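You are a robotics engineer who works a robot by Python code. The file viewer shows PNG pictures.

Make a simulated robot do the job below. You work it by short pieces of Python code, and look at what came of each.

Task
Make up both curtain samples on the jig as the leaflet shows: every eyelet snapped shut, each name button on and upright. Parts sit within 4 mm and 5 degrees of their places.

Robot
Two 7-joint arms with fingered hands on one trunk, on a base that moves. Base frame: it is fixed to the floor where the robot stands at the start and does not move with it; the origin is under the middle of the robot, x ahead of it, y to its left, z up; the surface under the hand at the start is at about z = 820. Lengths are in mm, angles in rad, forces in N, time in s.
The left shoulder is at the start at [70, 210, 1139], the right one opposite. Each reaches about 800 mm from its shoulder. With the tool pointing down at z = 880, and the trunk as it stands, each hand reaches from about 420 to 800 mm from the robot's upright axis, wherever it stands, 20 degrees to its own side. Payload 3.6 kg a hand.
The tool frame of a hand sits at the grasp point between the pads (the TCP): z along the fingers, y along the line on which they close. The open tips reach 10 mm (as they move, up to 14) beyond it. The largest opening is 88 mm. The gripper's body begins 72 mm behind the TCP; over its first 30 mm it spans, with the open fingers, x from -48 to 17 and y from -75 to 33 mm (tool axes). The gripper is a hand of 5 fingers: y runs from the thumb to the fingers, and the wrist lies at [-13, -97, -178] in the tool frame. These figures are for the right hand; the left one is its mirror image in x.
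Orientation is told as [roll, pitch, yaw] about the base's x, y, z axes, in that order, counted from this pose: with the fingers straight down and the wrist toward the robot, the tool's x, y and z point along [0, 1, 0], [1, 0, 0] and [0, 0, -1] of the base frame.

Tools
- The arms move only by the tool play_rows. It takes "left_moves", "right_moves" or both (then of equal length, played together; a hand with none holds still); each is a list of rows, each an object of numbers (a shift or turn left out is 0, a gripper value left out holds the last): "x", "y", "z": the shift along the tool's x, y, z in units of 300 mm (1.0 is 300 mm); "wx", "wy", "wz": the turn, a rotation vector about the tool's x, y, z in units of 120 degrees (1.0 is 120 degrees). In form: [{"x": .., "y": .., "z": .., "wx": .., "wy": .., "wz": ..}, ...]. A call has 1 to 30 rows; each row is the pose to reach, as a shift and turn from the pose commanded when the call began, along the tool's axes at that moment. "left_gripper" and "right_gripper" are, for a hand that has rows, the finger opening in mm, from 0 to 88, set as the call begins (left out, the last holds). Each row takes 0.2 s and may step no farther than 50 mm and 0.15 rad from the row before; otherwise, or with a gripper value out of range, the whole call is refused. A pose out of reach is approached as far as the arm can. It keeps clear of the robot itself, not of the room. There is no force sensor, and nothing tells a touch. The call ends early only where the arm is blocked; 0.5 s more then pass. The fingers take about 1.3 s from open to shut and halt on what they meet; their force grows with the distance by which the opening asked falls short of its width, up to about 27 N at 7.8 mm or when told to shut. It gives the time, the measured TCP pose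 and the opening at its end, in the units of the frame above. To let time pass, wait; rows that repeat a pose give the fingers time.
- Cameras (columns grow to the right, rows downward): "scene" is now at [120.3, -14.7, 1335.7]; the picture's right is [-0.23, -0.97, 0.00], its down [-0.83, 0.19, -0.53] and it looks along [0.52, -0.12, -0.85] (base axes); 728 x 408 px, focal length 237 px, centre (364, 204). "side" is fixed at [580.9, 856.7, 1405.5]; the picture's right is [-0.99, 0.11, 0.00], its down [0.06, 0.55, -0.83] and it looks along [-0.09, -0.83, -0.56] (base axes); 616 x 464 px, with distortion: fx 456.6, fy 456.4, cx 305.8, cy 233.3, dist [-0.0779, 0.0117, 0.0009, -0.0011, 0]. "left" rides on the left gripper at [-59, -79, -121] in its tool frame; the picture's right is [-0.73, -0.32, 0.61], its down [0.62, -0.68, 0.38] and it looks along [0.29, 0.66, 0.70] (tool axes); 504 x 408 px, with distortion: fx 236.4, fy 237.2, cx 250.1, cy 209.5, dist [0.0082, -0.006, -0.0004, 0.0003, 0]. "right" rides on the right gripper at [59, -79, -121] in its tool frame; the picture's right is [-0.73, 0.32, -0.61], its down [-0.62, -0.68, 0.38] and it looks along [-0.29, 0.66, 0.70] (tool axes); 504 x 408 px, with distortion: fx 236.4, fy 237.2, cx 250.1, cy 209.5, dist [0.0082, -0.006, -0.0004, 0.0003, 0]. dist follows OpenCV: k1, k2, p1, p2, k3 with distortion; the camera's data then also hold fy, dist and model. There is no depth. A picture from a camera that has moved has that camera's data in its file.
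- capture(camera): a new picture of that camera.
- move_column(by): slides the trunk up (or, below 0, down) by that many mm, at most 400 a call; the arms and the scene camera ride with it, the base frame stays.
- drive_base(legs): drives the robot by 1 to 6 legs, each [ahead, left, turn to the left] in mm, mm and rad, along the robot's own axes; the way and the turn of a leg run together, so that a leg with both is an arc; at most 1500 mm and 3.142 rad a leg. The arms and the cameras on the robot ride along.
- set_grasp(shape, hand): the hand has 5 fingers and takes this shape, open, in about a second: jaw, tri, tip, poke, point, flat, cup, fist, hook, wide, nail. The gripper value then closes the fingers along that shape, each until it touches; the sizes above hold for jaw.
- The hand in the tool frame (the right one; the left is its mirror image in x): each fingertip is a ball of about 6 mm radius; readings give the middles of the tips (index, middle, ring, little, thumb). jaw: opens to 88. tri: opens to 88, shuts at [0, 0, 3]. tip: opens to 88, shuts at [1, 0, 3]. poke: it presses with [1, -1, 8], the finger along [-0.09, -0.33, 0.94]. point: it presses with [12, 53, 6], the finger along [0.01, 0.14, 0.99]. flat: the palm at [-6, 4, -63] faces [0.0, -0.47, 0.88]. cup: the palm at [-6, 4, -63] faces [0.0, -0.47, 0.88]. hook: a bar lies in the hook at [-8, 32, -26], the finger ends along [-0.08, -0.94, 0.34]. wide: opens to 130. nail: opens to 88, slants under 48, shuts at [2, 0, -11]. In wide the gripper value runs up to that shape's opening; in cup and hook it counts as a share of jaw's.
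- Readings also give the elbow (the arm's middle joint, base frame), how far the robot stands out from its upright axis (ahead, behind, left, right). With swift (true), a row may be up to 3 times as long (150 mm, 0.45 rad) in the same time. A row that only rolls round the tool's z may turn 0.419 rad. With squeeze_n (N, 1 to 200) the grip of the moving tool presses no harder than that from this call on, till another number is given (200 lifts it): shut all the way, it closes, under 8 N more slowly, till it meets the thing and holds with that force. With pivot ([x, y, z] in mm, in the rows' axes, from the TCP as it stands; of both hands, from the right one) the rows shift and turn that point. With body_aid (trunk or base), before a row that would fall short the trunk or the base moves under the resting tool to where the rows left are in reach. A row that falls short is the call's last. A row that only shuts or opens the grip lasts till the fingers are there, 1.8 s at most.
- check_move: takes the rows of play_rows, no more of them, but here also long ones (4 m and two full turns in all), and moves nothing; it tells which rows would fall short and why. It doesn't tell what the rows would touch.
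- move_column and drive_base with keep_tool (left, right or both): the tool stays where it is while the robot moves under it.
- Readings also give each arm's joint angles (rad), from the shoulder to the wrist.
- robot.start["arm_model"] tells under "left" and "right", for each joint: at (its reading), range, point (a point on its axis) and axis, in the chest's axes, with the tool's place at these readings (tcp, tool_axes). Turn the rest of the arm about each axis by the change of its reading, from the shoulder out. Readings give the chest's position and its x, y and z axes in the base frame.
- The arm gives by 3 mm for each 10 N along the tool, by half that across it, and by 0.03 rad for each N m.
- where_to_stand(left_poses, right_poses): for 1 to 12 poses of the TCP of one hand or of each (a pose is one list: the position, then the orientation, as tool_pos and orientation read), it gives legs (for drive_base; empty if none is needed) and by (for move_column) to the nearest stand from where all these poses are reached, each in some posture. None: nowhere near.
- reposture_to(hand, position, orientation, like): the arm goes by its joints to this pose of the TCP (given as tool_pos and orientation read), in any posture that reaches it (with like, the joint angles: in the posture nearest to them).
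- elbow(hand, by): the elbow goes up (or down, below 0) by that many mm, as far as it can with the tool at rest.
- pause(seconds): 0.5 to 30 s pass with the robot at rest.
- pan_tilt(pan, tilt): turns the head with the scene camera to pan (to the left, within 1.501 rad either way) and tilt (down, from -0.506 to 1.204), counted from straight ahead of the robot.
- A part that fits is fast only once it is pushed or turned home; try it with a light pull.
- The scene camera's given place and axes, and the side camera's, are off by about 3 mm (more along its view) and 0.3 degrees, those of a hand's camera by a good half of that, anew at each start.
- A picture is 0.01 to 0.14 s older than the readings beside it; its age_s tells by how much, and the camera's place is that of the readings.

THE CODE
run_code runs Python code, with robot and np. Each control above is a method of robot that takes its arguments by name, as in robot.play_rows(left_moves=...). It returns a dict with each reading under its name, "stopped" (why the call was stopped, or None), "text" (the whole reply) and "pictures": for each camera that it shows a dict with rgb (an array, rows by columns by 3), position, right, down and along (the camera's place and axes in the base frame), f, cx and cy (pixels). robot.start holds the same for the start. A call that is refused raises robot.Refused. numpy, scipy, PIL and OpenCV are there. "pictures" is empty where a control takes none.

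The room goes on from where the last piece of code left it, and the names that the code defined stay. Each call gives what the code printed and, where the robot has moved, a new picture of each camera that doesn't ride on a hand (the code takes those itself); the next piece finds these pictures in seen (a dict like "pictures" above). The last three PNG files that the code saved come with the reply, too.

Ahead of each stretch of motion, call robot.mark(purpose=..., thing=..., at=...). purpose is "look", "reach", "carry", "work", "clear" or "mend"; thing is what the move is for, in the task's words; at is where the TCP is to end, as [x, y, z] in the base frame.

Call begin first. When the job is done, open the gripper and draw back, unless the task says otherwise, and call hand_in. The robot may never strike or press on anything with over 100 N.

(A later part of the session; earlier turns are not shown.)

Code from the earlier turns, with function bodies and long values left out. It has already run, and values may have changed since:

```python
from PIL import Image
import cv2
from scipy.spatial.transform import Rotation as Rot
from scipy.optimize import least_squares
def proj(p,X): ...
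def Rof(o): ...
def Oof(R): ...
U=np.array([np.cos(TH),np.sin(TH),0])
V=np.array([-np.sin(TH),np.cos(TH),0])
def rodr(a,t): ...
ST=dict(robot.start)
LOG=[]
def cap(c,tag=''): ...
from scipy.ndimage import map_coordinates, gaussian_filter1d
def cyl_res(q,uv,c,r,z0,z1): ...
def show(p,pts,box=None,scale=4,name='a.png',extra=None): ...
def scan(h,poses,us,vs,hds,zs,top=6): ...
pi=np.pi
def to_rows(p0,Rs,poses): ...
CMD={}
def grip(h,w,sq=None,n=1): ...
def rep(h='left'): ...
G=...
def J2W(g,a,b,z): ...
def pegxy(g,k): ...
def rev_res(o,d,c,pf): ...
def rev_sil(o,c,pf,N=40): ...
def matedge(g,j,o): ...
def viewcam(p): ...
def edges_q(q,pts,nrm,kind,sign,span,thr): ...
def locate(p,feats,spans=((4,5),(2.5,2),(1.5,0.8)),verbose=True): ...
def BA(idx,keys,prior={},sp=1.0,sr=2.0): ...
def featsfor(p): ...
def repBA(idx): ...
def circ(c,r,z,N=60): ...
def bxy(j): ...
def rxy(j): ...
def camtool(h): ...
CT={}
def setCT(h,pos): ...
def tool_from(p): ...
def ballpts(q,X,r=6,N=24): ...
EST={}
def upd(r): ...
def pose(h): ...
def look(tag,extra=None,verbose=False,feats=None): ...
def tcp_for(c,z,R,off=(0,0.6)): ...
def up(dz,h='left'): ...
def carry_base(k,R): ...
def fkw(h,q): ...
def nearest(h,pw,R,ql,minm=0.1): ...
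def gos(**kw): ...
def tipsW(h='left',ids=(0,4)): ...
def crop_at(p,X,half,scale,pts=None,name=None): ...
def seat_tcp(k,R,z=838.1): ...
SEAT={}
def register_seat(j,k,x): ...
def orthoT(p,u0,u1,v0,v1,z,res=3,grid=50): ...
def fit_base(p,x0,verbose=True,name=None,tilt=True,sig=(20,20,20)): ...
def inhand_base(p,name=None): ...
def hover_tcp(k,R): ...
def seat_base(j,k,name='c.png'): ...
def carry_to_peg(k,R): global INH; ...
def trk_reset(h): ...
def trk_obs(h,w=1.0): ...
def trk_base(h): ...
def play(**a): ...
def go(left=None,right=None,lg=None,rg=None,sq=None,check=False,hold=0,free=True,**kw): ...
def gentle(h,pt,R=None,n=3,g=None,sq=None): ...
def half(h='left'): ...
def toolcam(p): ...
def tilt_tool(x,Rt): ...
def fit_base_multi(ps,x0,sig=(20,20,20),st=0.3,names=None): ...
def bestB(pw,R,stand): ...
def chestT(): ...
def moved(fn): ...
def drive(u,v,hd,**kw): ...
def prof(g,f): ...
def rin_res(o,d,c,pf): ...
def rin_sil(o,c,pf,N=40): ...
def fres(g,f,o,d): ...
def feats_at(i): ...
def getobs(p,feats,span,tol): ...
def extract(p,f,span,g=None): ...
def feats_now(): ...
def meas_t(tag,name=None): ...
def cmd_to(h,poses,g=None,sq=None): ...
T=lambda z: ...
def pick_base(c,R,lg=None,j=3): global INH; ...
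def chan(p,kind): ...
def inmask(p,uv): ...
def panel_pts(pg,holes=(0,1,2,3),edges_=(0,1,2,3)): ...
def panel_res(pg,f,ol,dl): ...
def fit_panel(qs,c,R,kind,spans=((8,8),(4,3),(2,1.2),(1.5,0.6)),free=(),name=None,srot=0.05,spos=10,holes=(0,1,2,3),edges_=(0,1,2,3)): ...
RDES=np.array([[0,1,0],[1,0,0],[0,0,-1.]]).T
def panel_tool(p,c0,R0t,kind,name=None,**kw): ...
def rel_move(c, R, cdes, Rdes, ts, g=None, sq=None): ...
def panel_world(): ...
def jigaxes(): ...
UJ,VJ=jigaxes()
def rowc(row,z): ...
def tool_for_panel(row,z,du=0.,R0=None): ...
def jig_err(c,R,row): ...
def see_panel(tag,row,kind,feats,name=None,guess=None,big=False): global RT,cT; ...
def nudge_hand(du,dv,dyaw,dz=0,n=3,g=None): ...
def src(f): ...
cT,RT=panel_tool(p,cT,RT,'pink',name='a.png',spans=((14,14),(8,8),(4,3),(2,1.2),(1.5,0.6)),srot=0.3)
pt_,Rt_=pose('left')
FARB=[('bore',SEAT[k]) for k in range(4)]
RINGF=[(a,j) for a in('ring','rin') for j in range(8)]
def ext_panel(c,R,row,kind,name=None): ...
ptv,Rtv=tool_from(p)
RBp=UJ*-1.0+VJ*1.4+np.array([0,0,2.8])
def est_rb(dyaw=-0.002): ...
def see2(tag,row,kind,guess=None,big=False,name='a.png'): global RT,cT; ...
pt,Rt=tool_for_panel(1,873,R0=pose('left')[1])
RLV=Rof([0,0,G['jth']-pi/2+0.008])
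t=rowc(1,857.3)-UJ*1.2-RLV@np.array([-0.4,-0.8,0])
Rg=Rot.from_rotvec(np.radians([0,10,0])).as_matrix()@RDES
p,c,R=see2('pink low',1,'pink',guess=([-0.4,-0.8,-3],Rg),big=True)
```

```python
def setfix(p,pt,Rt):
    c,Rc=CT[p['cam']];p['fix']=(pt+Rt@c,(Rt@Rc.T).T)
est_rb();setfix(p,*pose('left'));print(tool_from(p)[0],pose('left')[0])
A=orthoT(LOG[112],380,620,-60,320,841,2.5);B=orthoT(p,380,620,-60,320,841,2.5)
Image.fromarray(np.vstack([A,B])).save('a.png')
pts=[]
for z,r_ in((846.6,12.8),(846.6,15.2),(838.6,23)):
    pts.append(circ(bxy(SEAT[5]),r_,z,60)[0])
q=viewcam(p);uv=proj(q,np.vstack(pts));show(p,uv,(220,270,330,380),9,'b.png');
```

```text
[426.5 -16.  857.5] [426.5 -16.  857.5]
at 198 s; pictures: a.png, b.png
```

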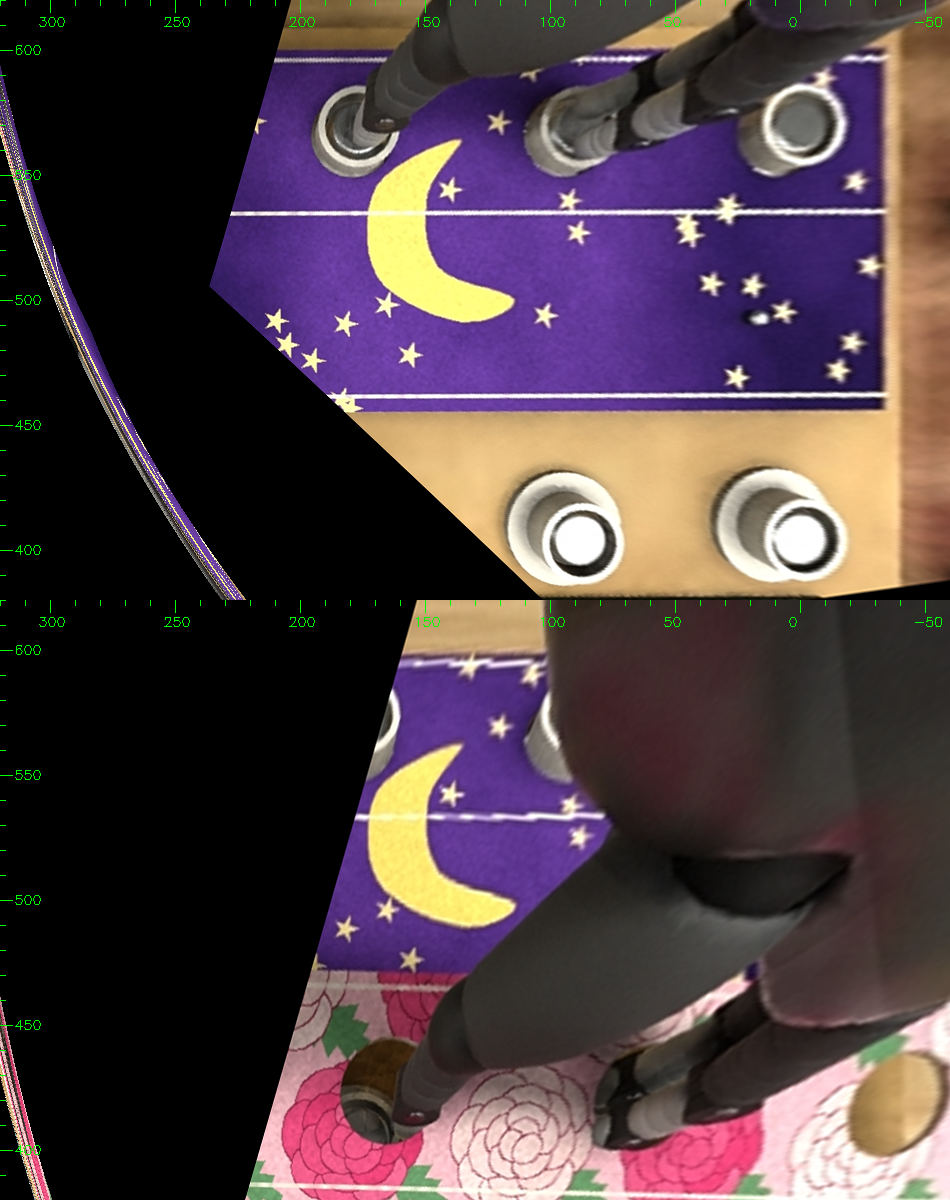

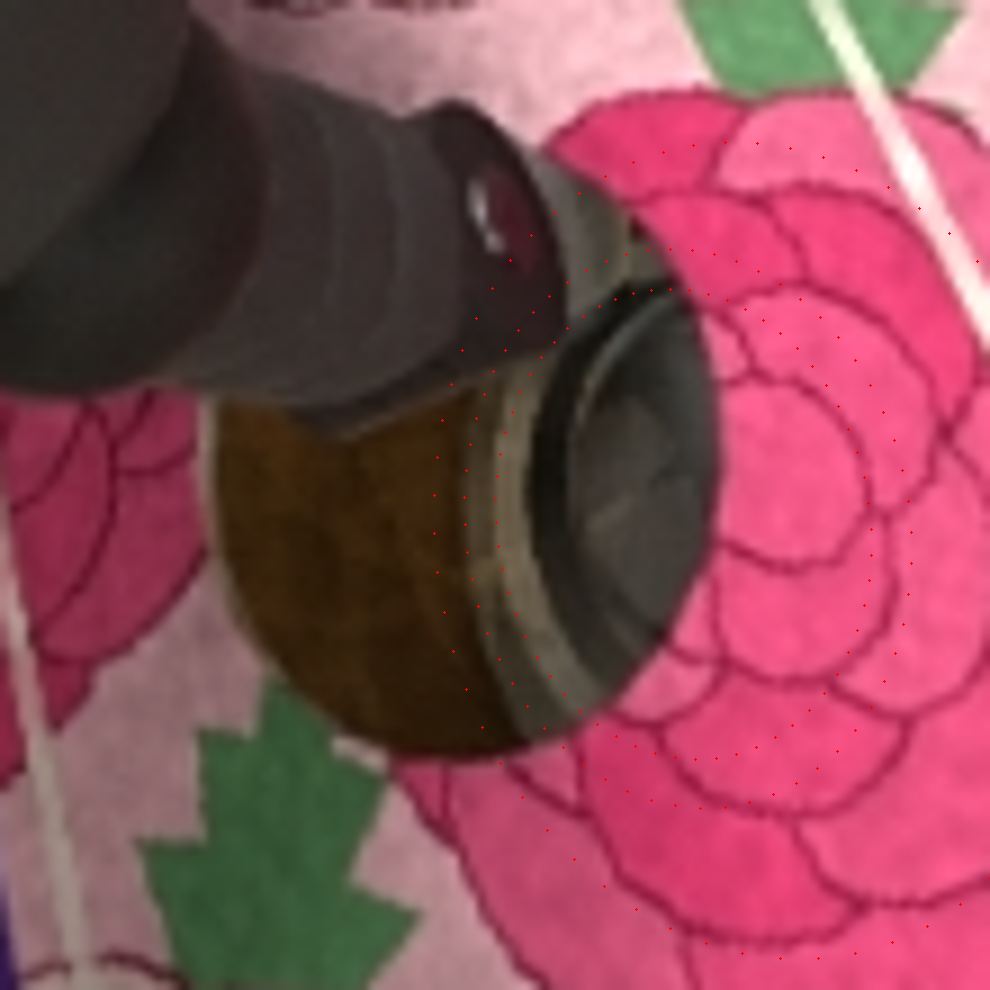

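```python
from scipy.ndimage import gaussian_filter, binary_erosion, binary_dilation, binary_fill_holes
def starch(rgb):
    a=rgb.astype(float);return gaussian_filter(np.clip((a[...,1]-50)/170,0,1),0.6)
def purp_mask(p,er=3):
    a=p['rgb'].astype(float);m=(a[...,2]>a[...,1]+35)&(a[...,2]>a[...,0]+20)
    yel=(a[...,0]>170)&(a[...,1]>160)&(a[...,0]>a[...,2]+25)&(a[...,0]-a[...,1]<28)&binary_dilation(m,iterations=14)
    m=cv2.morphologyEx((m|yel).astype(np.uint8),cv2.MORPH_CLOSE,np.ones((5,5),np.uint8))>0
    return binary_erosion(m,iterations=er)
REFP=LOG[112];REFS=starch(REFP['rgb']);REFM=purp_mask(REFP);REFQ=viewcam(REFP)
def reg_purple(p,pt,Rt,extra=(),verbose=True):
    setfix(p,pt,Rt);q=viewcam(p);S=starch(p['rgb']);M=purp_mask(p)
    uu,vv=np.meshgrid(np.arange(462,596,0.8),np.arange(-30,300,0.8));X=uu.reshape(-1,1)*U+vv.reshape(-1,1)*V+[0,0,841]
    k=np.ones(len(X),bool)
    for j in range(4): k&=np.linalg.norm(X[:,:2]-bxy(SEAT[j]),axis=1)>32
    def ins(q,M,X):
        uv=proj(q,X);dd=(X-q['position']);fr=dd@np.array(q['along'])>0.55*np.linalg.norm(dd,axis=1)
        ok=fr&(uv[:,0]>2)&(uv[:,0]<M.shape[1]-3)&(uv[:,1]>2)&(uv[:,1]<M.shape[0]-3);ok[ok]=M[uv[ok,1].astype(int),uv[ok,0].astype(int)];return ok
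    k&=ins(REFQ,REFM,X)&ins(q,M,X);X=X[k];uv=proj(REFQ,X);r0=map_coordinates(REFS,[uv[:,1],uv[:,0]],order=1)
    def mk(x):
        p2=dict(p);setfix(p2,pt+x[:3],Rot.from_rotvec(x[3:6]*1e-3).as_matrix()@Rt);return p2
    x=np.r_[np.zeros(6),1,0]
    for it,sg in enumerate((2,1,0,0)):
        Ss=gaussian_filter(S,sg) if sg else S;Rs=map_coordinates(gaussian_filter(REFS,sg),[uv[:,1],uv[:,0]],order=1) if sg else r0
        ob=getobs(mk(x),list(extra),1.5,0.8) if (it>=2 and extra) else []
        def F(x):
            p2=mk(x);w=proj(viewcam(p2),X);r=(map_coordinates(Ss,[w[:,1],w[:,0]],order=1)*x[6]+x[7]-Rs)/0.5
            o,R=p2['fix'];return np.concatenate([r,x[:3]/1.5,x[3:6]/3]+[fres(G,f,o,d@R)/0.6 for f,_,d in ob])
        s=least_squares(F,x,diff_step=None,x_scale=[1,1,1,3,3,3,.1,.1],loss='soft_l1');x=s.x
    p['fix']=mk(x)['fix'];pt2,Rt2=tool_from(p)
    if verbose: print('  reg n',len(X),[(f,len(u_)) for f,u_,_ in ob],'dx',x[:6],'vs reading (u,v,z)',np.round([(pt2-p['st']['left_tool_pos'])@a for a in(UJ,VJ,np.array([0,0,1.]))],2))
    return pt2,Rt2
def see3(tag,row,kind,p=None,**kw):
    if p is None: p,c,R=see2(tag,row,kind,**kw)
    est_rb();pt,Rt=reg_purple(p,*pose('left'),extra=[('bore',SEAT[5]),('fl',SEAT[5]),('bore',SEAT[2]),('bore',SEAT[1])]);EST['left']=(pt,Rt);c,R=pt+Rt@cT,Rt@RT;e=jig_err(c,R,row);return p,c,R,e
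p,c,R,e=see3('',1,'pink',p=p)
q=viewcam(p);uv=proj(q,np.vstack(pts));show(p,uv,(220,270,330,380),9,'b.png');
```

```text
reg n 9140 [] dx [ 2.3 -0.6 -0.2  0.6  1.5 -0.1] vs reading (u,v,z) [1.4 1.6 2.6]
  panel: du 4.82 dv -4.80 z 862.8 yaw -1.90 pitch 0.17 droop 11.2 | holes-barrels (u,v): [[9.0, -4.2], [5.9, -5.3], [3.8, -4.9], [-0.0, -4.7]]
at 198 s; pictures: b.png
```

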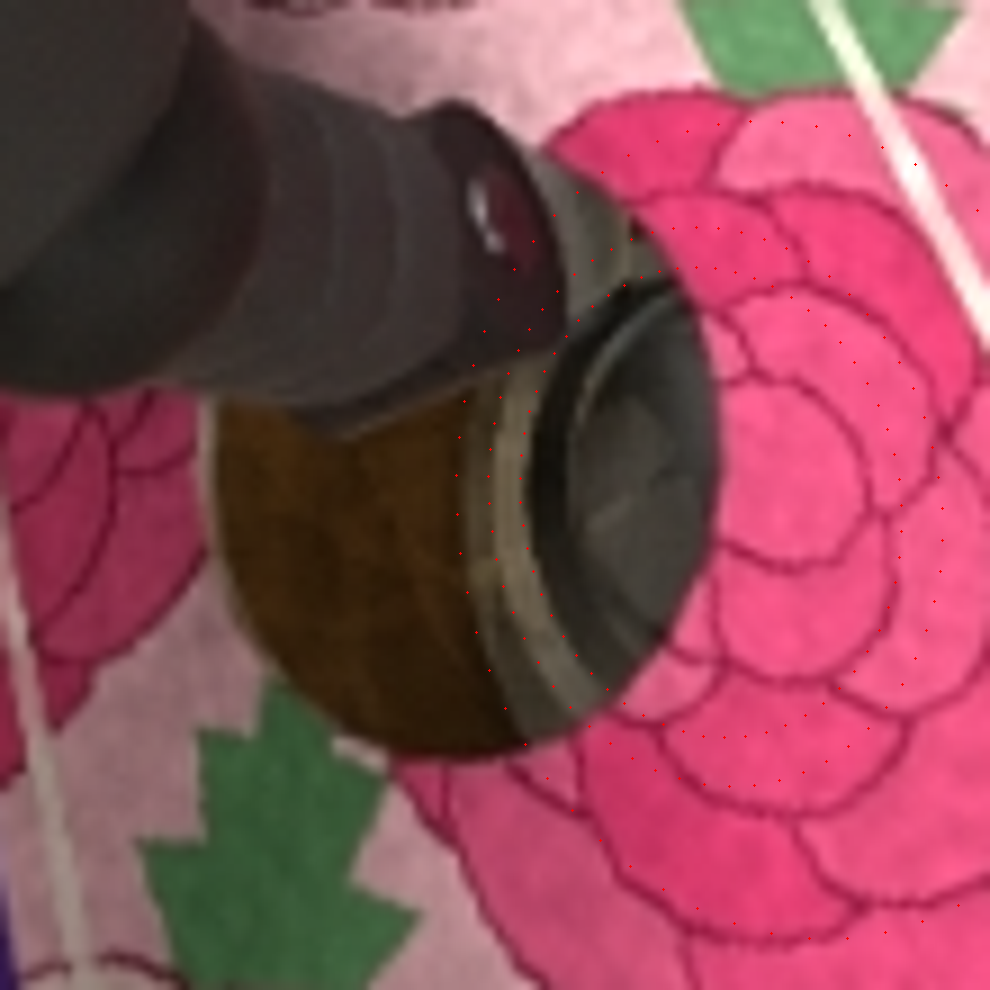

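```python
RBp=UJ*1.4+VJ*1.4+np.array([0,0,2.6])
nudge_hand(-7.6,6.0,np.radians(1.6),dz=0.5,n=4);rep()
p,c,R,e=see3('pink trim',1,'pink')
```

```text
left t=199.9 pos [425.   -8.2 855. ] T [402.1 138.  855. ] ori [0.005, -0.004, -1.872] w 49.8 tips [[-7.6, 29.7, 3.1], [7.8, 28.4, 3.9], [0.9, -30.8, 3.6]] err [ 1.3  0.2 -2.8]
  panel n [('h1', 14), ('h3', 46), ('e0', 6), ('e1', 41), ('e2', 40)] rms 0.17
  panel in tool [ 6.9  3.3 -6.2] turn deg (x: pitch, y: droop, z) [-0.5 11.2  5.7] w 49.8 t 199.9
  panel: du 3.44 dv 1.78 z 863.8 yaw -3.33 pitch 0.10 droop 11.5 | holes-barrels (u,v): [[10.8, 2.2], [5.6, 1.2], [1.3, 1.7], [-4.6, 2.1]]
  reg n 8653 [(('bore', 5), 16)] dx [-0.3 -1.  -1.1 -1.4 -0.4 -0. ] vs reading (u,v,z) [1.4 0.3 1.5]
  panel: du 3.48 dv 0.70 z 862.7 yaw -3.33 pitch 0.17 droop 11.6 | holes-barrels (u,v): [[10.8, 1.1], [5.6, 0.1], [1.4, 0.6], [-4.6, 1.0]]
at 200 s; pictures: scene, side, a.png
```

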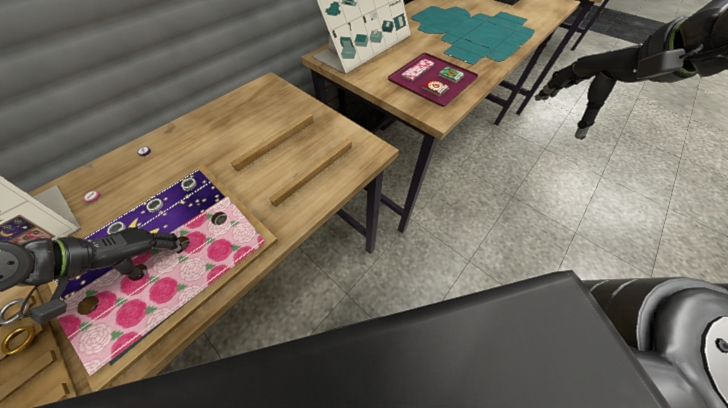

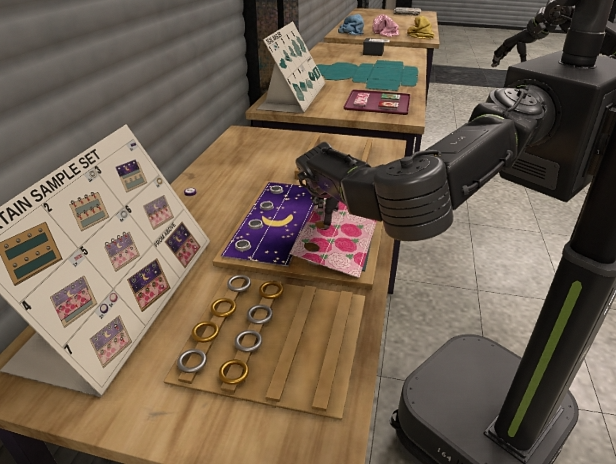

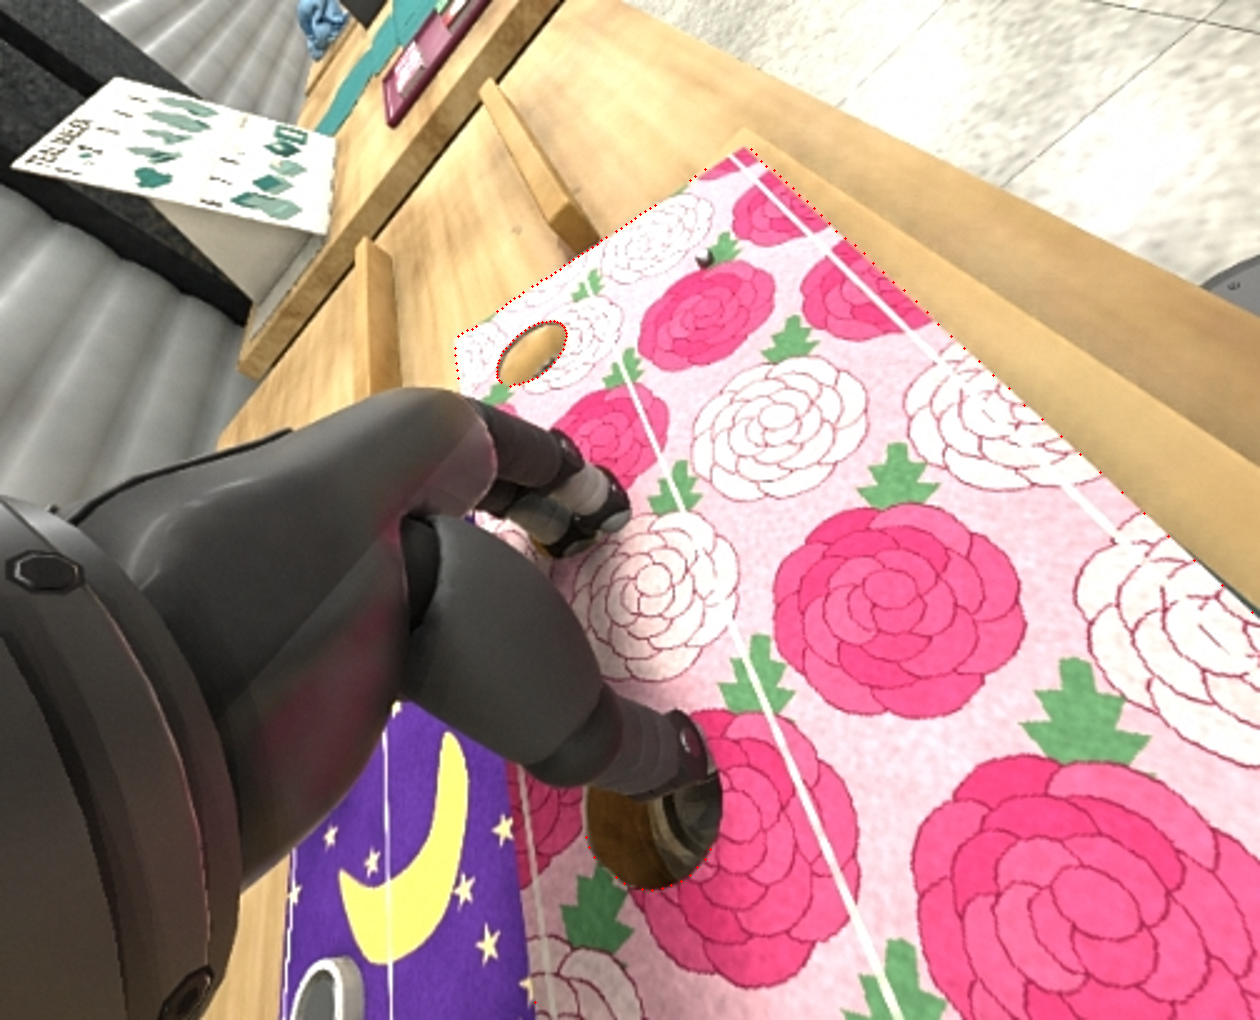

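```python
robot.mark(purpose='mend',thing='pink curtain panel',at=[float(x) for x in rowc(1,860)])
RBp=UJ*1.4+VJ*1.0+np.array([0,0,2.2])
cT=np.array([-1.3,0.3,-12.6]);RT=Rot.from_rotvec(np.radians([3.7,17.4,2.0])).as_matrix()@RDES
pt,Rt=tool_for_panel(1,874,du=-5.2);print(pt-pose('left')[0],Oof(Rt))
gentle('left',pt,Rt,n=6,g=45,sq=14);rep()
p,c,R,e=see3('pink regrip',1,'pink',big=True)
def duf(c,R): 
    d=np.arcsin(R[2,1]);return (c-rowc(1,0))@UJ+110*(1-np.cos(d))+2*np.sin(d)
print('du flat',duf(c,R))
```

```text
[-1.8 -3.9  4.9] [-0.  -0.1 -1.9]
left t=201.7 pos [422.1 -11.7 860.5] T [400.5 133.7 860.5] ori [-0.003, -0.063, -1.895] w 41.7 tips [[-7.1, 28.2, 3.4], [7.8, 24.5, 4.0], [0.8, -29.2, 1.7]] err [-2.5  0.6 -0.9]
  panel n [('h1', 16), ('h3', 45), ('e1', 38), ('e2', 34)] rms 0.17
  panel in tool [ 6.2  1.7 -9.1] turn deg (x: pitch, y: droop, z) [ 2.6 15.7  6.4] w 41.7 t 201.7
  panel: du 1.21 dv -0.91 z 871.8 yaw -4.88 pitch 0.16 droop 15.7 | holes-barrels (u,v): [[12.0, -0.7], [4.5, -1.6], [-2.0, -0.9], [-10.3, -0.4]]
  reg n 7512 [] dx [-0.5  0.4 -0.6  2.5  3.8  0.7] vs reading (u,v,z) [0.8 1.2 1.6]
  panel: du 0.66 dv -0.68 z 871.2 yaw -4.84 pitch 0.12 droop 15.4 | holes-barrels (u,v): [[11.3, -0.5], [3.9, -1.4], [-2.6, -0.7], [-10.7, -0.2]]
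du flat 5.163265346259983
at 202 s; pictures: scene, side, a.png
```

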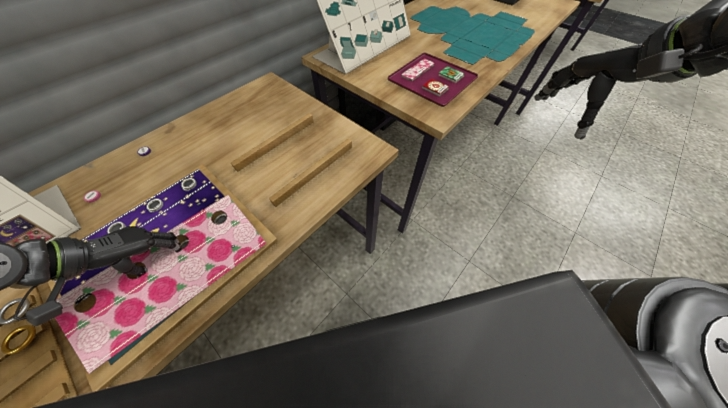

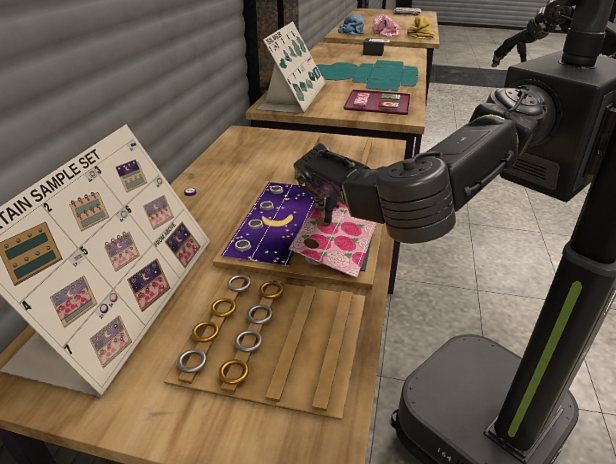

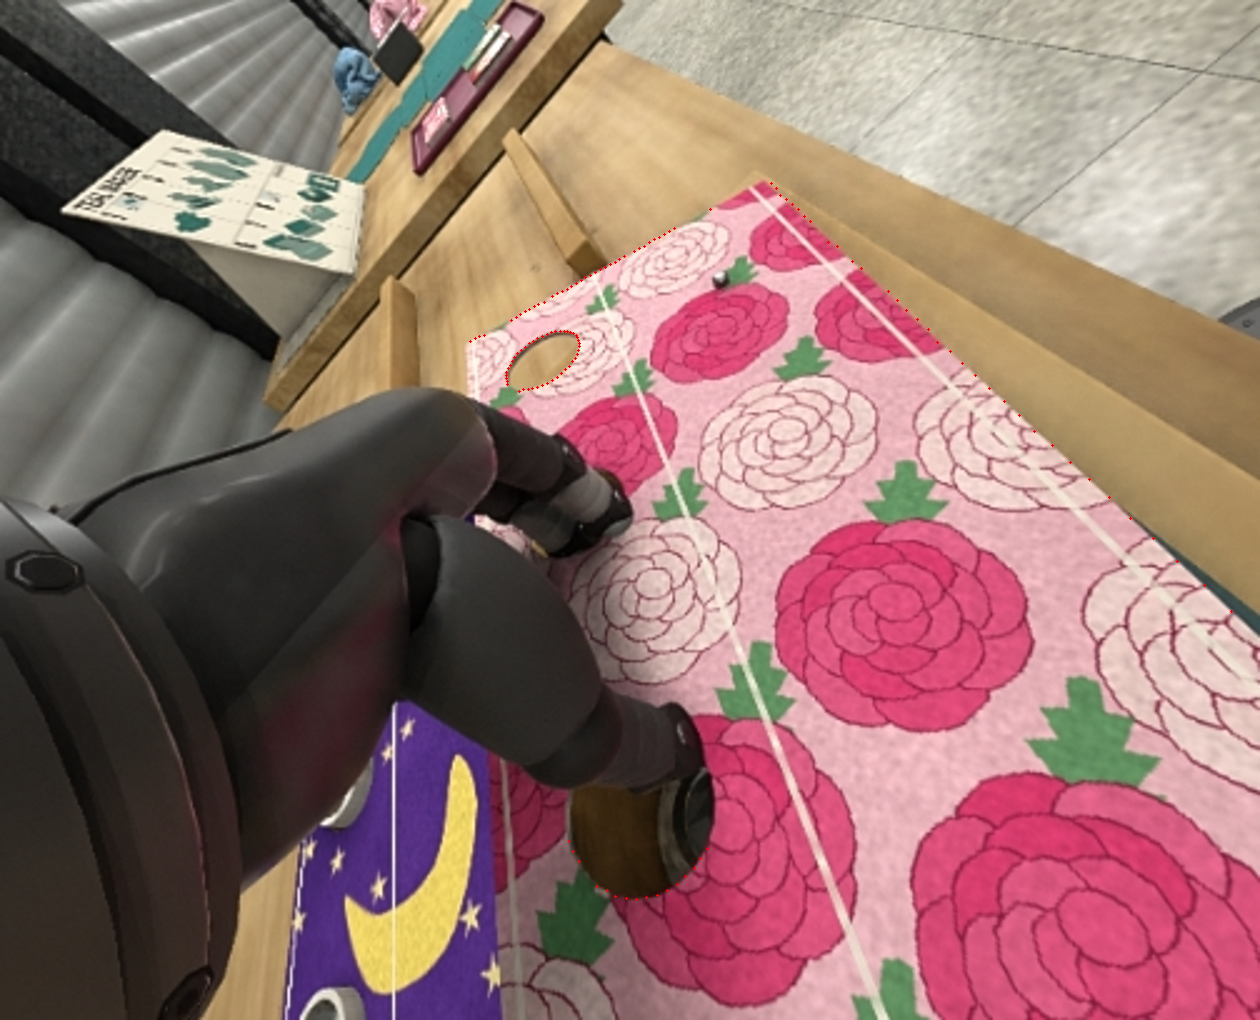

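```python
pt,Rt=pose('left')
a=dict(left_moves=to_rows(pt,Rt,[(pt+[0,0,dz],Rt) for dz in (0.5,2,5,9,13,17,20,21)]),left_gripper=38.0,squeeze_n=14);play(**a);CMD['left']=(pt+[0,0,21],Rt);rep()
g0=([-1.3,0.3,-12.6],Rot.from_rotvec(np.radians([3.7,20,2.0])).as_matrix()@RDES)
p,c,R,e=see3('pink relift',1,'pink',big=True,guess=g0);print('du flat',duf(c,R))
```

```text
left t=204.0 pos [422.2 -11.4 880. ] T [400.5 134.  880. ] ori [-0.003, -0.063, -1.897] w 35.1 tips [[-7.8, 25.6, 3.5], [8.5, 20.6, 3.0], [0.6, -26.3, 2.5]] err [-1.1 -0.6 -3.1]
  panel n [('h3', 22), ('e1', 43), ('e2', 11)] rms 0.19
  panel in tool [-0.9  3.3 -7. ] turn deg (x: pitch, y: droop, z) [ 1.4 21.9  4.6] w 35.1 t 204.0
  panel: du -5.87 dv -2.40 z 889.4 yaw -3.31 pitch 1.37 droop 21.9 | holes-barrels (u,v): [[1.4, -2.0], [-3.7, -3.0], [-8.0, -2.5], [-13.9, -2.1]]
  reg n 4313 [(('bore', 6), 34)] dx [-0.3  0.9  0.3 -0.8 -0.5  0.7] vs reading (u,v,z) [0.8 1.7 2.5]
  panel: du -6.42 dv -1.67 z 889.6 yaw -3.27 pitch 1.40 droop 22.0 | holes-barrels (u,v): [[0.8, -1.3], [-4.3, -2.3], [-8.5, -1.7], [-14.3, -1.4]]
du flat 2.308582285951739
at 204 s; pictures: scene, side, a.png
```

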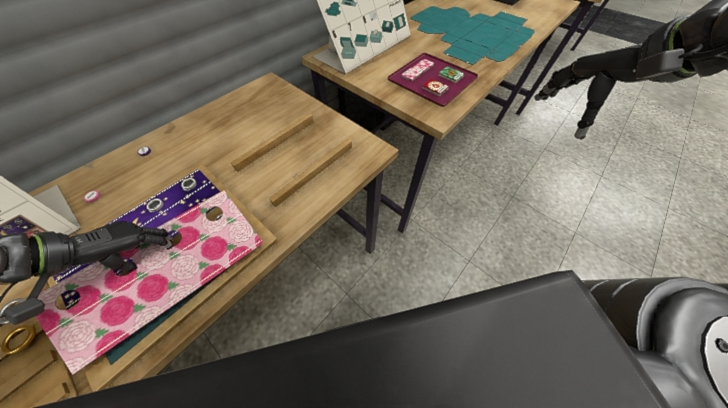

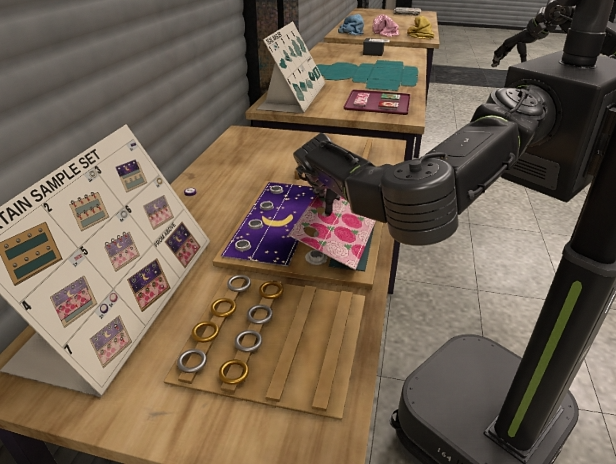

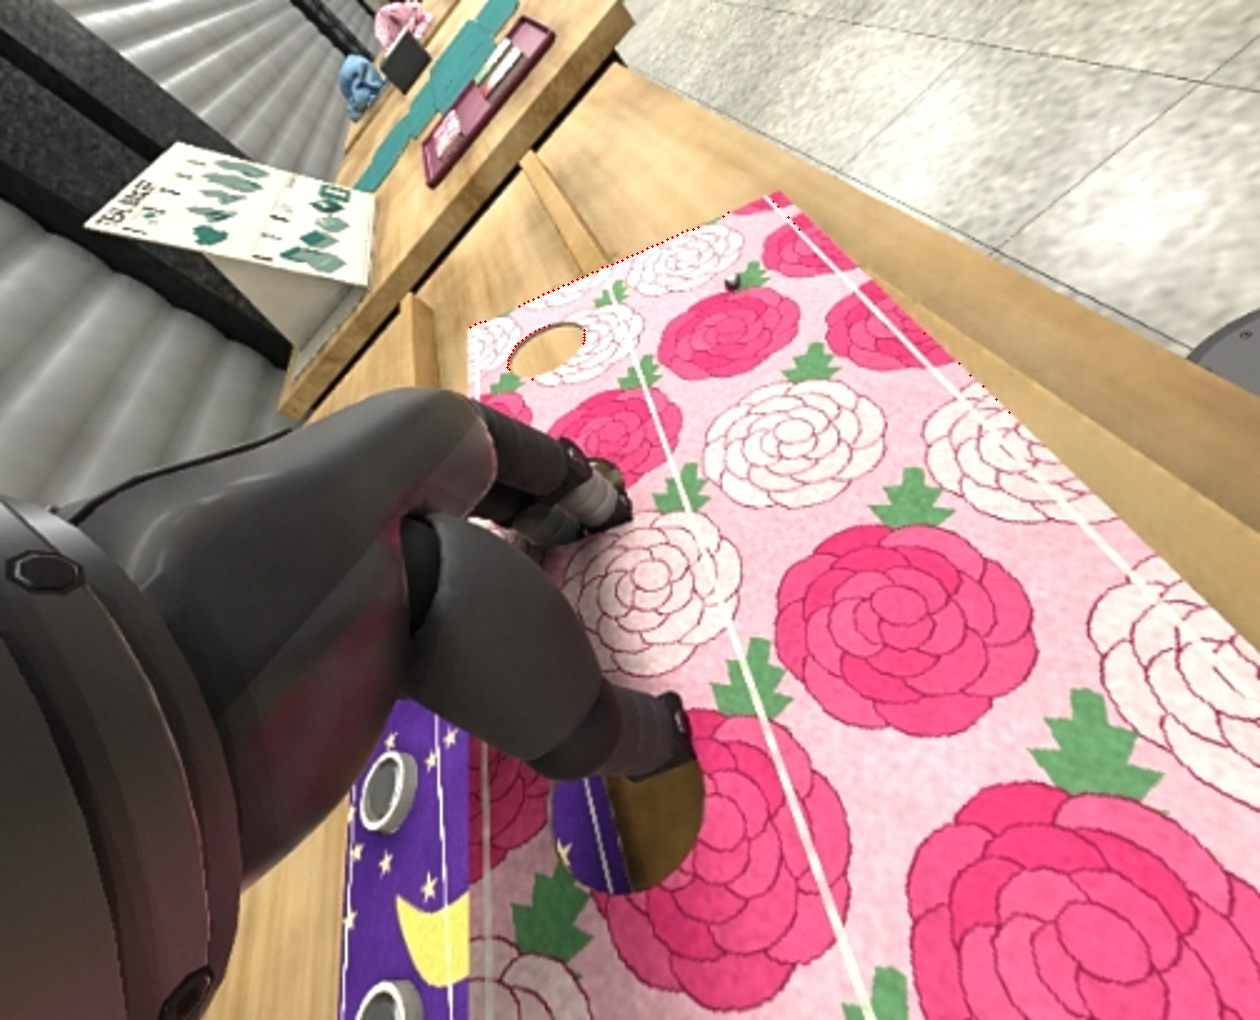

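```python
g0=([5.0,1.5,-12],Rot.from_rotvec(np.radians([3.7,21,8.5])).as_matrix()@RDES)
cT,RT=panel_tool(p,g0[0],g0[1],'pink',srot=0.3,name='a.png',spans=((14,14),(8,8),(4,3),(2,1.2),(1.5,0.6)))
p,c,R,e=see3('',1,'pink',p=p);print('du flat',duf(c,R))
o=ext_panel(c,R,1,'pink','b.png')
```

```text
panel n [('h1', 11), ('h3', 44), ('e0', 8), ('e1', 40), ('e2', 36)] rms 0.17
  panel in tool [  4.1   1.9 -14.3] turn deg (x: pitch, y: droop, z) [ 3.5 20.   7.8] w 35.1 t 204.0
  reg n 4313 [(('bore', 6), 34)] dx [-0.3  0.9  0.3 -0.8 -0.5  0.7] vs reading (u,v,z) [0.8 1.7 2.5]
  panel: du -1.50 dv 0.29 z 896.9 yaw -6.03 pitch -1.12 droop 20.1 | holes-barrels (u,v): [[11.8, 0.2], [2.7, -0.5], [-5.6, 0.4], [-15.5, 1.1]]
du flat 5.865216690976279
scene chk feats 4 dx [-0.8  0.2 -0.1  3.7 -0.3 -2.5] rms px 0.25
  panel n [('h0', 48), ('h1', 32), ('h2', 28), ('e2', 37), ('e3', 58)] rms 0.20
  panel: du -0.90 dv 2.25 z 897.7 yaw -5.51 pitch -0.99 droop 20.0 | holes-barrels (u,v): [[11.3, 2.3], [2.9, 1.5], [-4.6, 2.3], [-13.8, 2.9]]
  panel n [('h0', 43), ('h1', 26), ('h2', 27), ('h3', 48), ('e0', 36), ('e1', 56), ('e2', 60), ('e3', 48)] rms 0.18
  panel: du -4.56 dv -0.98 z 898.9 yaw -6.10 pitch -1.07 droop 20.2 | holes-barrels (u,v): [[8.9, -1.1], [-0.3, -1.8], [-8.7, -0.9], [-18.8, -0.2]]
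  panel n [('h0', 43), ('h1', 26), ('h2', 30), ('h3', 48), ('e0', 36), ('e1', 59), ('e2', 60), ('e3', 48), ('h0', 48), ('h1', 32), ('h2', 24), ('e2', 37), ('e3', 58)] rms 0.23
  panel: du -1.90 dv -0.08 z 895.8 yaw -5.82 pitch -1.59 droop 20.8 | holes-barrels (u,v): [[10.9, -0.2], [2.1, -0.8], [-5.8, 0.0], [-15.5, 0.7]]
at 204 s; pictures: a.png, b.png
```

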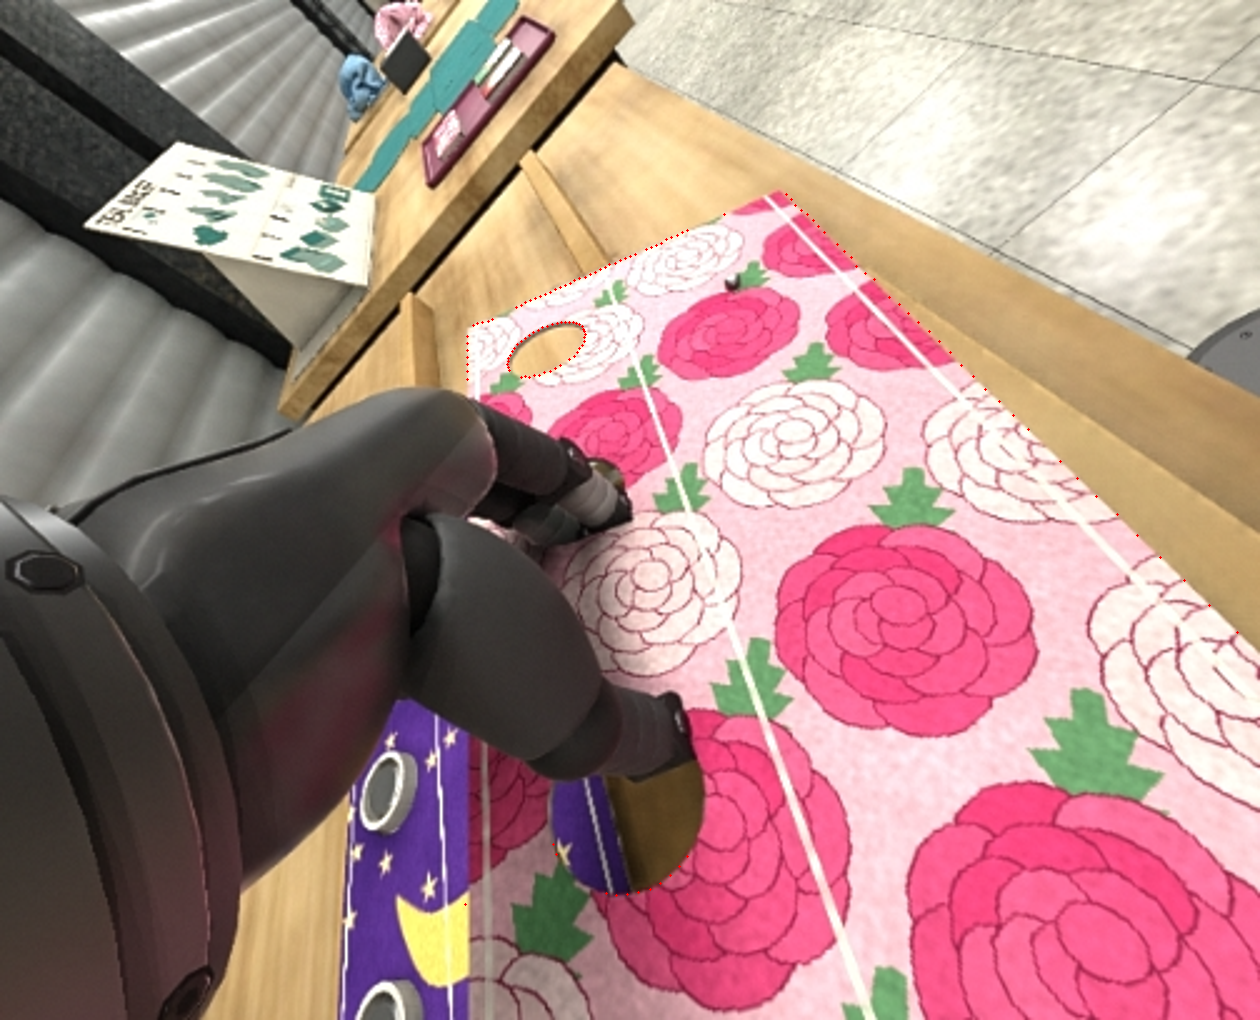

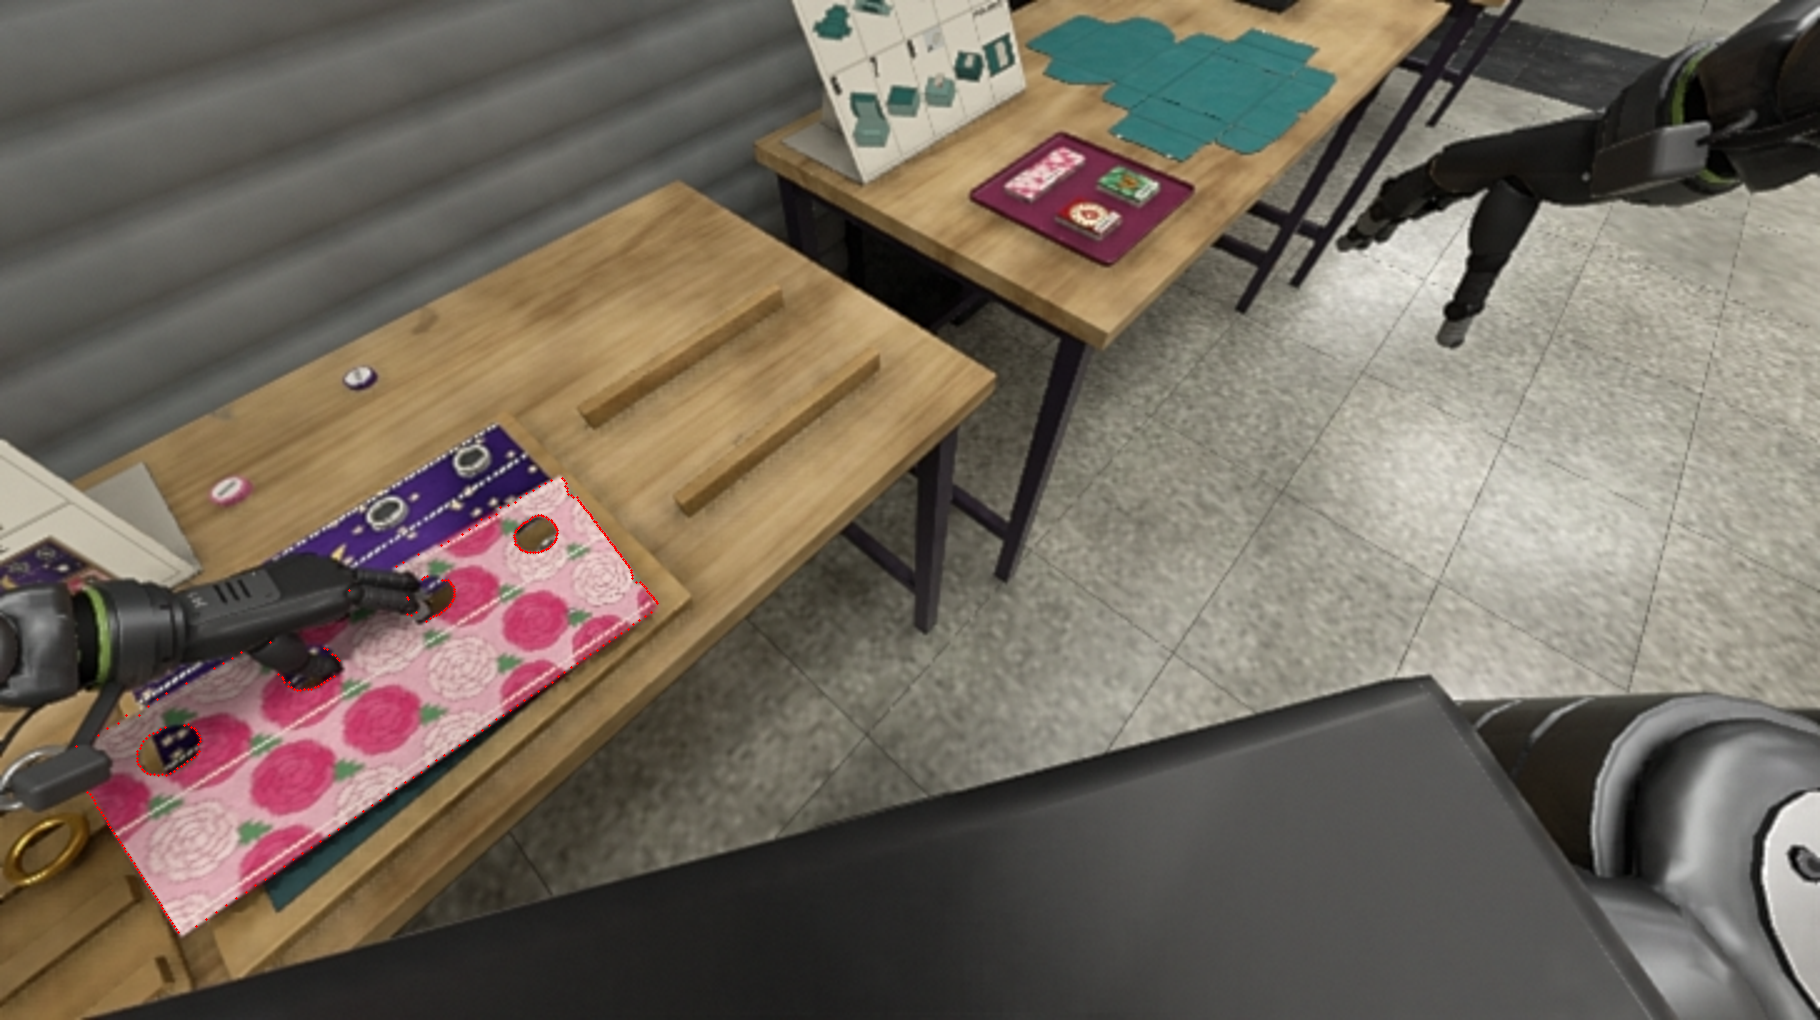

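```python
RBp=UJ*1.0+VJ*1.4+np.array([0,0,2.3])
robot.mark(purpose='carry',thing='pink curtain panel',at=[float(x) for x in rowc(1,860)])
pt,Rt=tool_for_panel(1,883,du=-7.0,R0=pose('left')[1]);print(pt-pose('left')[0],Oof(Rt))
gentle('left',pt,Rt,n=6);rep()
p,c,R,e=see3('pink hover',1,'pink');print('du flat',duf(c,R))
```

```text
[ -5.6   0.9 -13.9] [-0.  -0.1 -1.8]
left t=205.5 pos [415.7 -10.9 867.2] T [394.2 132.3 867.2] ori [0.0, -0.084, -1.79] w 35.5 tips [[-7.8, 25.6, 3.5], [8.5, 20.6, 3.0], [0.6, -26.3, 2.5]] err [-2.3 -1.8 -1.4]
  panel n [('h1', 13), ('h3', 44), ('e0', 7), ('e1', 40), ('e2', 36)] rms 0.15
  panel in tool [  3.9   1.7 -14. ] turn deg (x: pitch, y: droop, z) [ 3.6 20.   7.4] w 35.5 t 205.5
  panel: du -7.85 dv -0.93 z 883.6 yaw 0.45 pitch 0.01 droop 20.3 | holes-barrels (u,v): [[-8.9, -0.3], [-8.5, -1.5], [-7.2, -1.1], [-7.5, -0.9]]
  reg n 6264 [(('bore', 5), 23)] dx [-0.   0.4 -0.5  0.1 -1.5  1. ] vs reading (u,v,z) [0.8 1.8 1.8]
  panel: du -8.02 dv -0.55 z 883.2 yaw 0.51 pitch -0.02 droop 20.4 | holes-barrels (u,v): [[-9.2, 0.1], [-8.7, -1.1], [-7.3, -0.7], [-7.5, -0.5]]
du flat -0.45623965128445365
at 205 s; pictures: scene, side, a.png
```

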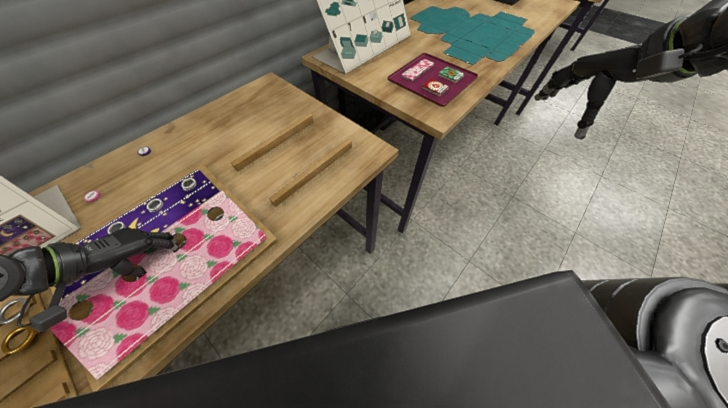

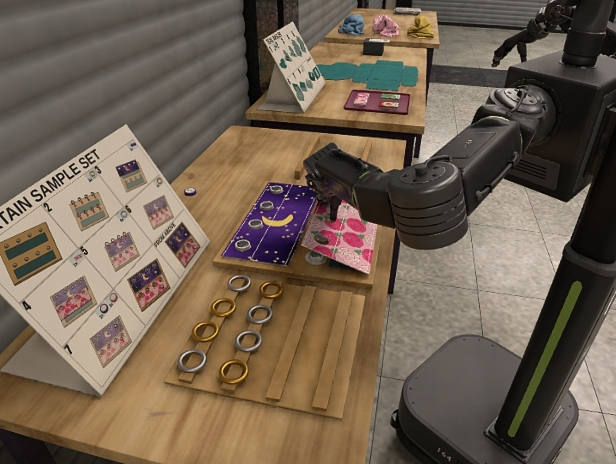

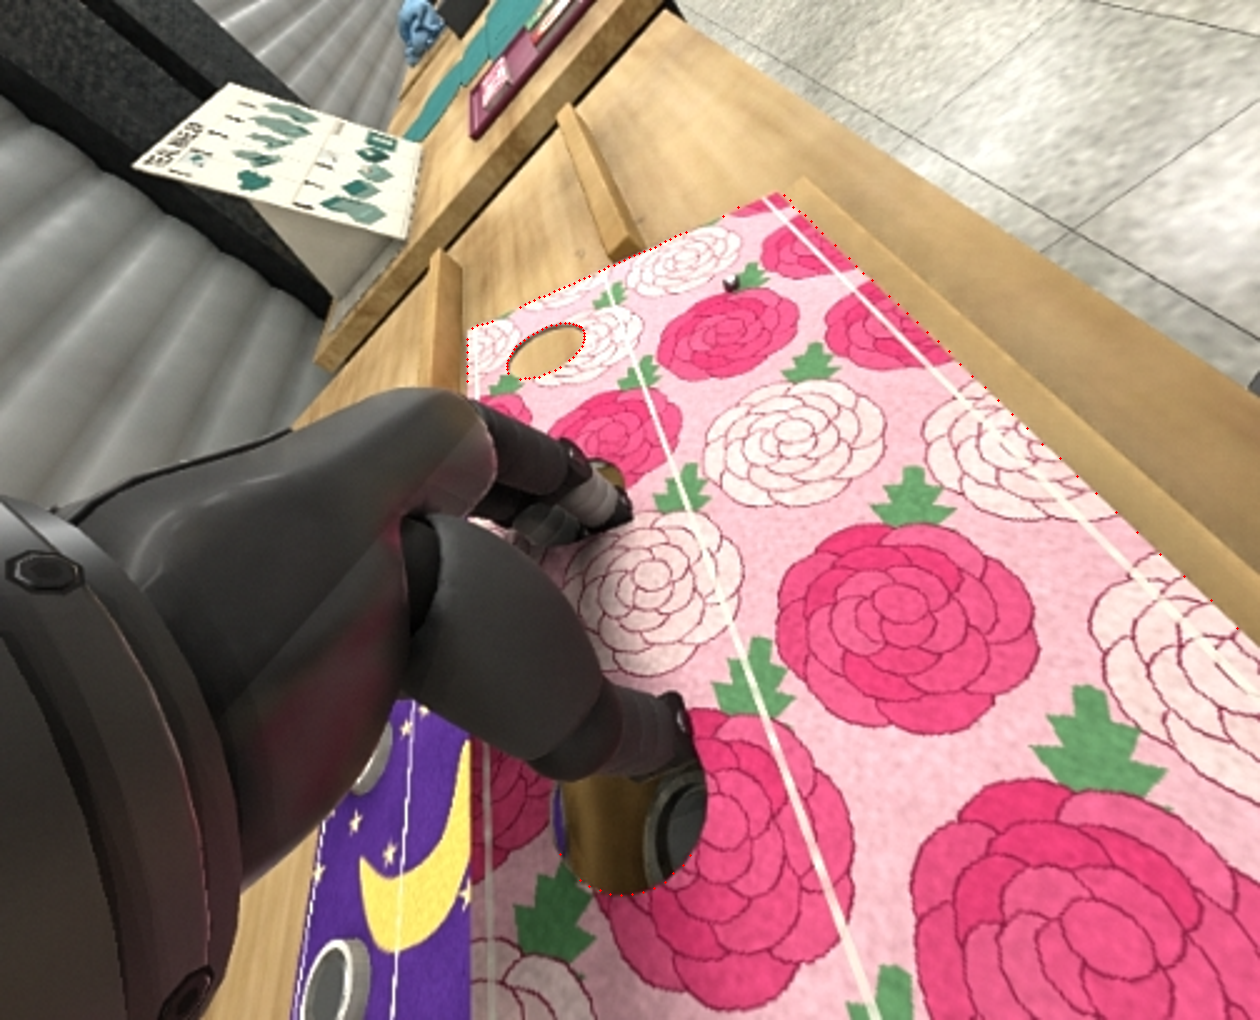

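```python
pt,Rt=pose('left');R2=rodr([0,0,1],np.radians(-0.65))@Rt
path=[(pt+UJ*du+VJ*dv+[0,0,dz],R2) for du,dv,dz in ((0.8,0.7,-1),(1.1,0.9,-3.5),(1.9,0.9,-6.2),(2.6,0.9,-8.3))]
play(left_moves=to_rows(pt,Rt,path));CMD['left']=path[-1];rep()
p,c,R,e=see3('pink landed',1,'pink');print('du flat',duf(c,R),'hand z',pose('left')[0][2])
```

```text
left t=206.7 pos [418.  -10.  859.2] T [396.1 133.9 859.2] ori [-0.006, -0.086, -1.797] w 35.5 tips [[-7.8, 25.6, 3.5], [8.5, 20.6, 3.0], [0.6, -26.3, 2.5]] err [-1.8 -0.5 -1.5]
  panel n [('h1', 15), ('h3', 43), ('e0', 7), ('e1', 42), ('e2', 35)] rms 0.17
  panel in tool [  3.9   1.6 -14.1] turn deg (x: pitch, y: droop, z) [ 3.6 19.   7.2] w 35.5 t 206.7
  panel: du -5.93 dv 0.84 z 875.7 yaw 0.15 pitch 0.19 droop 19.0 | holes-barrels (u,v): [[-6.3, 1.5], [-6.3, 0.3], [-5.5, 0.7], [-6.2, 0.9]]
  reg n 7411 [(('bore', 5), 22)] dx [ 0.4 -0.3 -1.   1.   0.4  0.4] vs reading (u,v,z) [1.5 1.2 1.3]
  panel: du -5.44 dv 0.68 z 874.7 yaw 0.17 pitch 0.15 droop 18.9 | holes-barrels (u,v): [[-5.9, 1.3], [-5.9, 0.2], [-4.9, 0.5], [-5.7, 0.7]]
du flat 1.1664080747825516 hand z 860.5326763049977
at 207 s; pictures: scene, side, a.png
```

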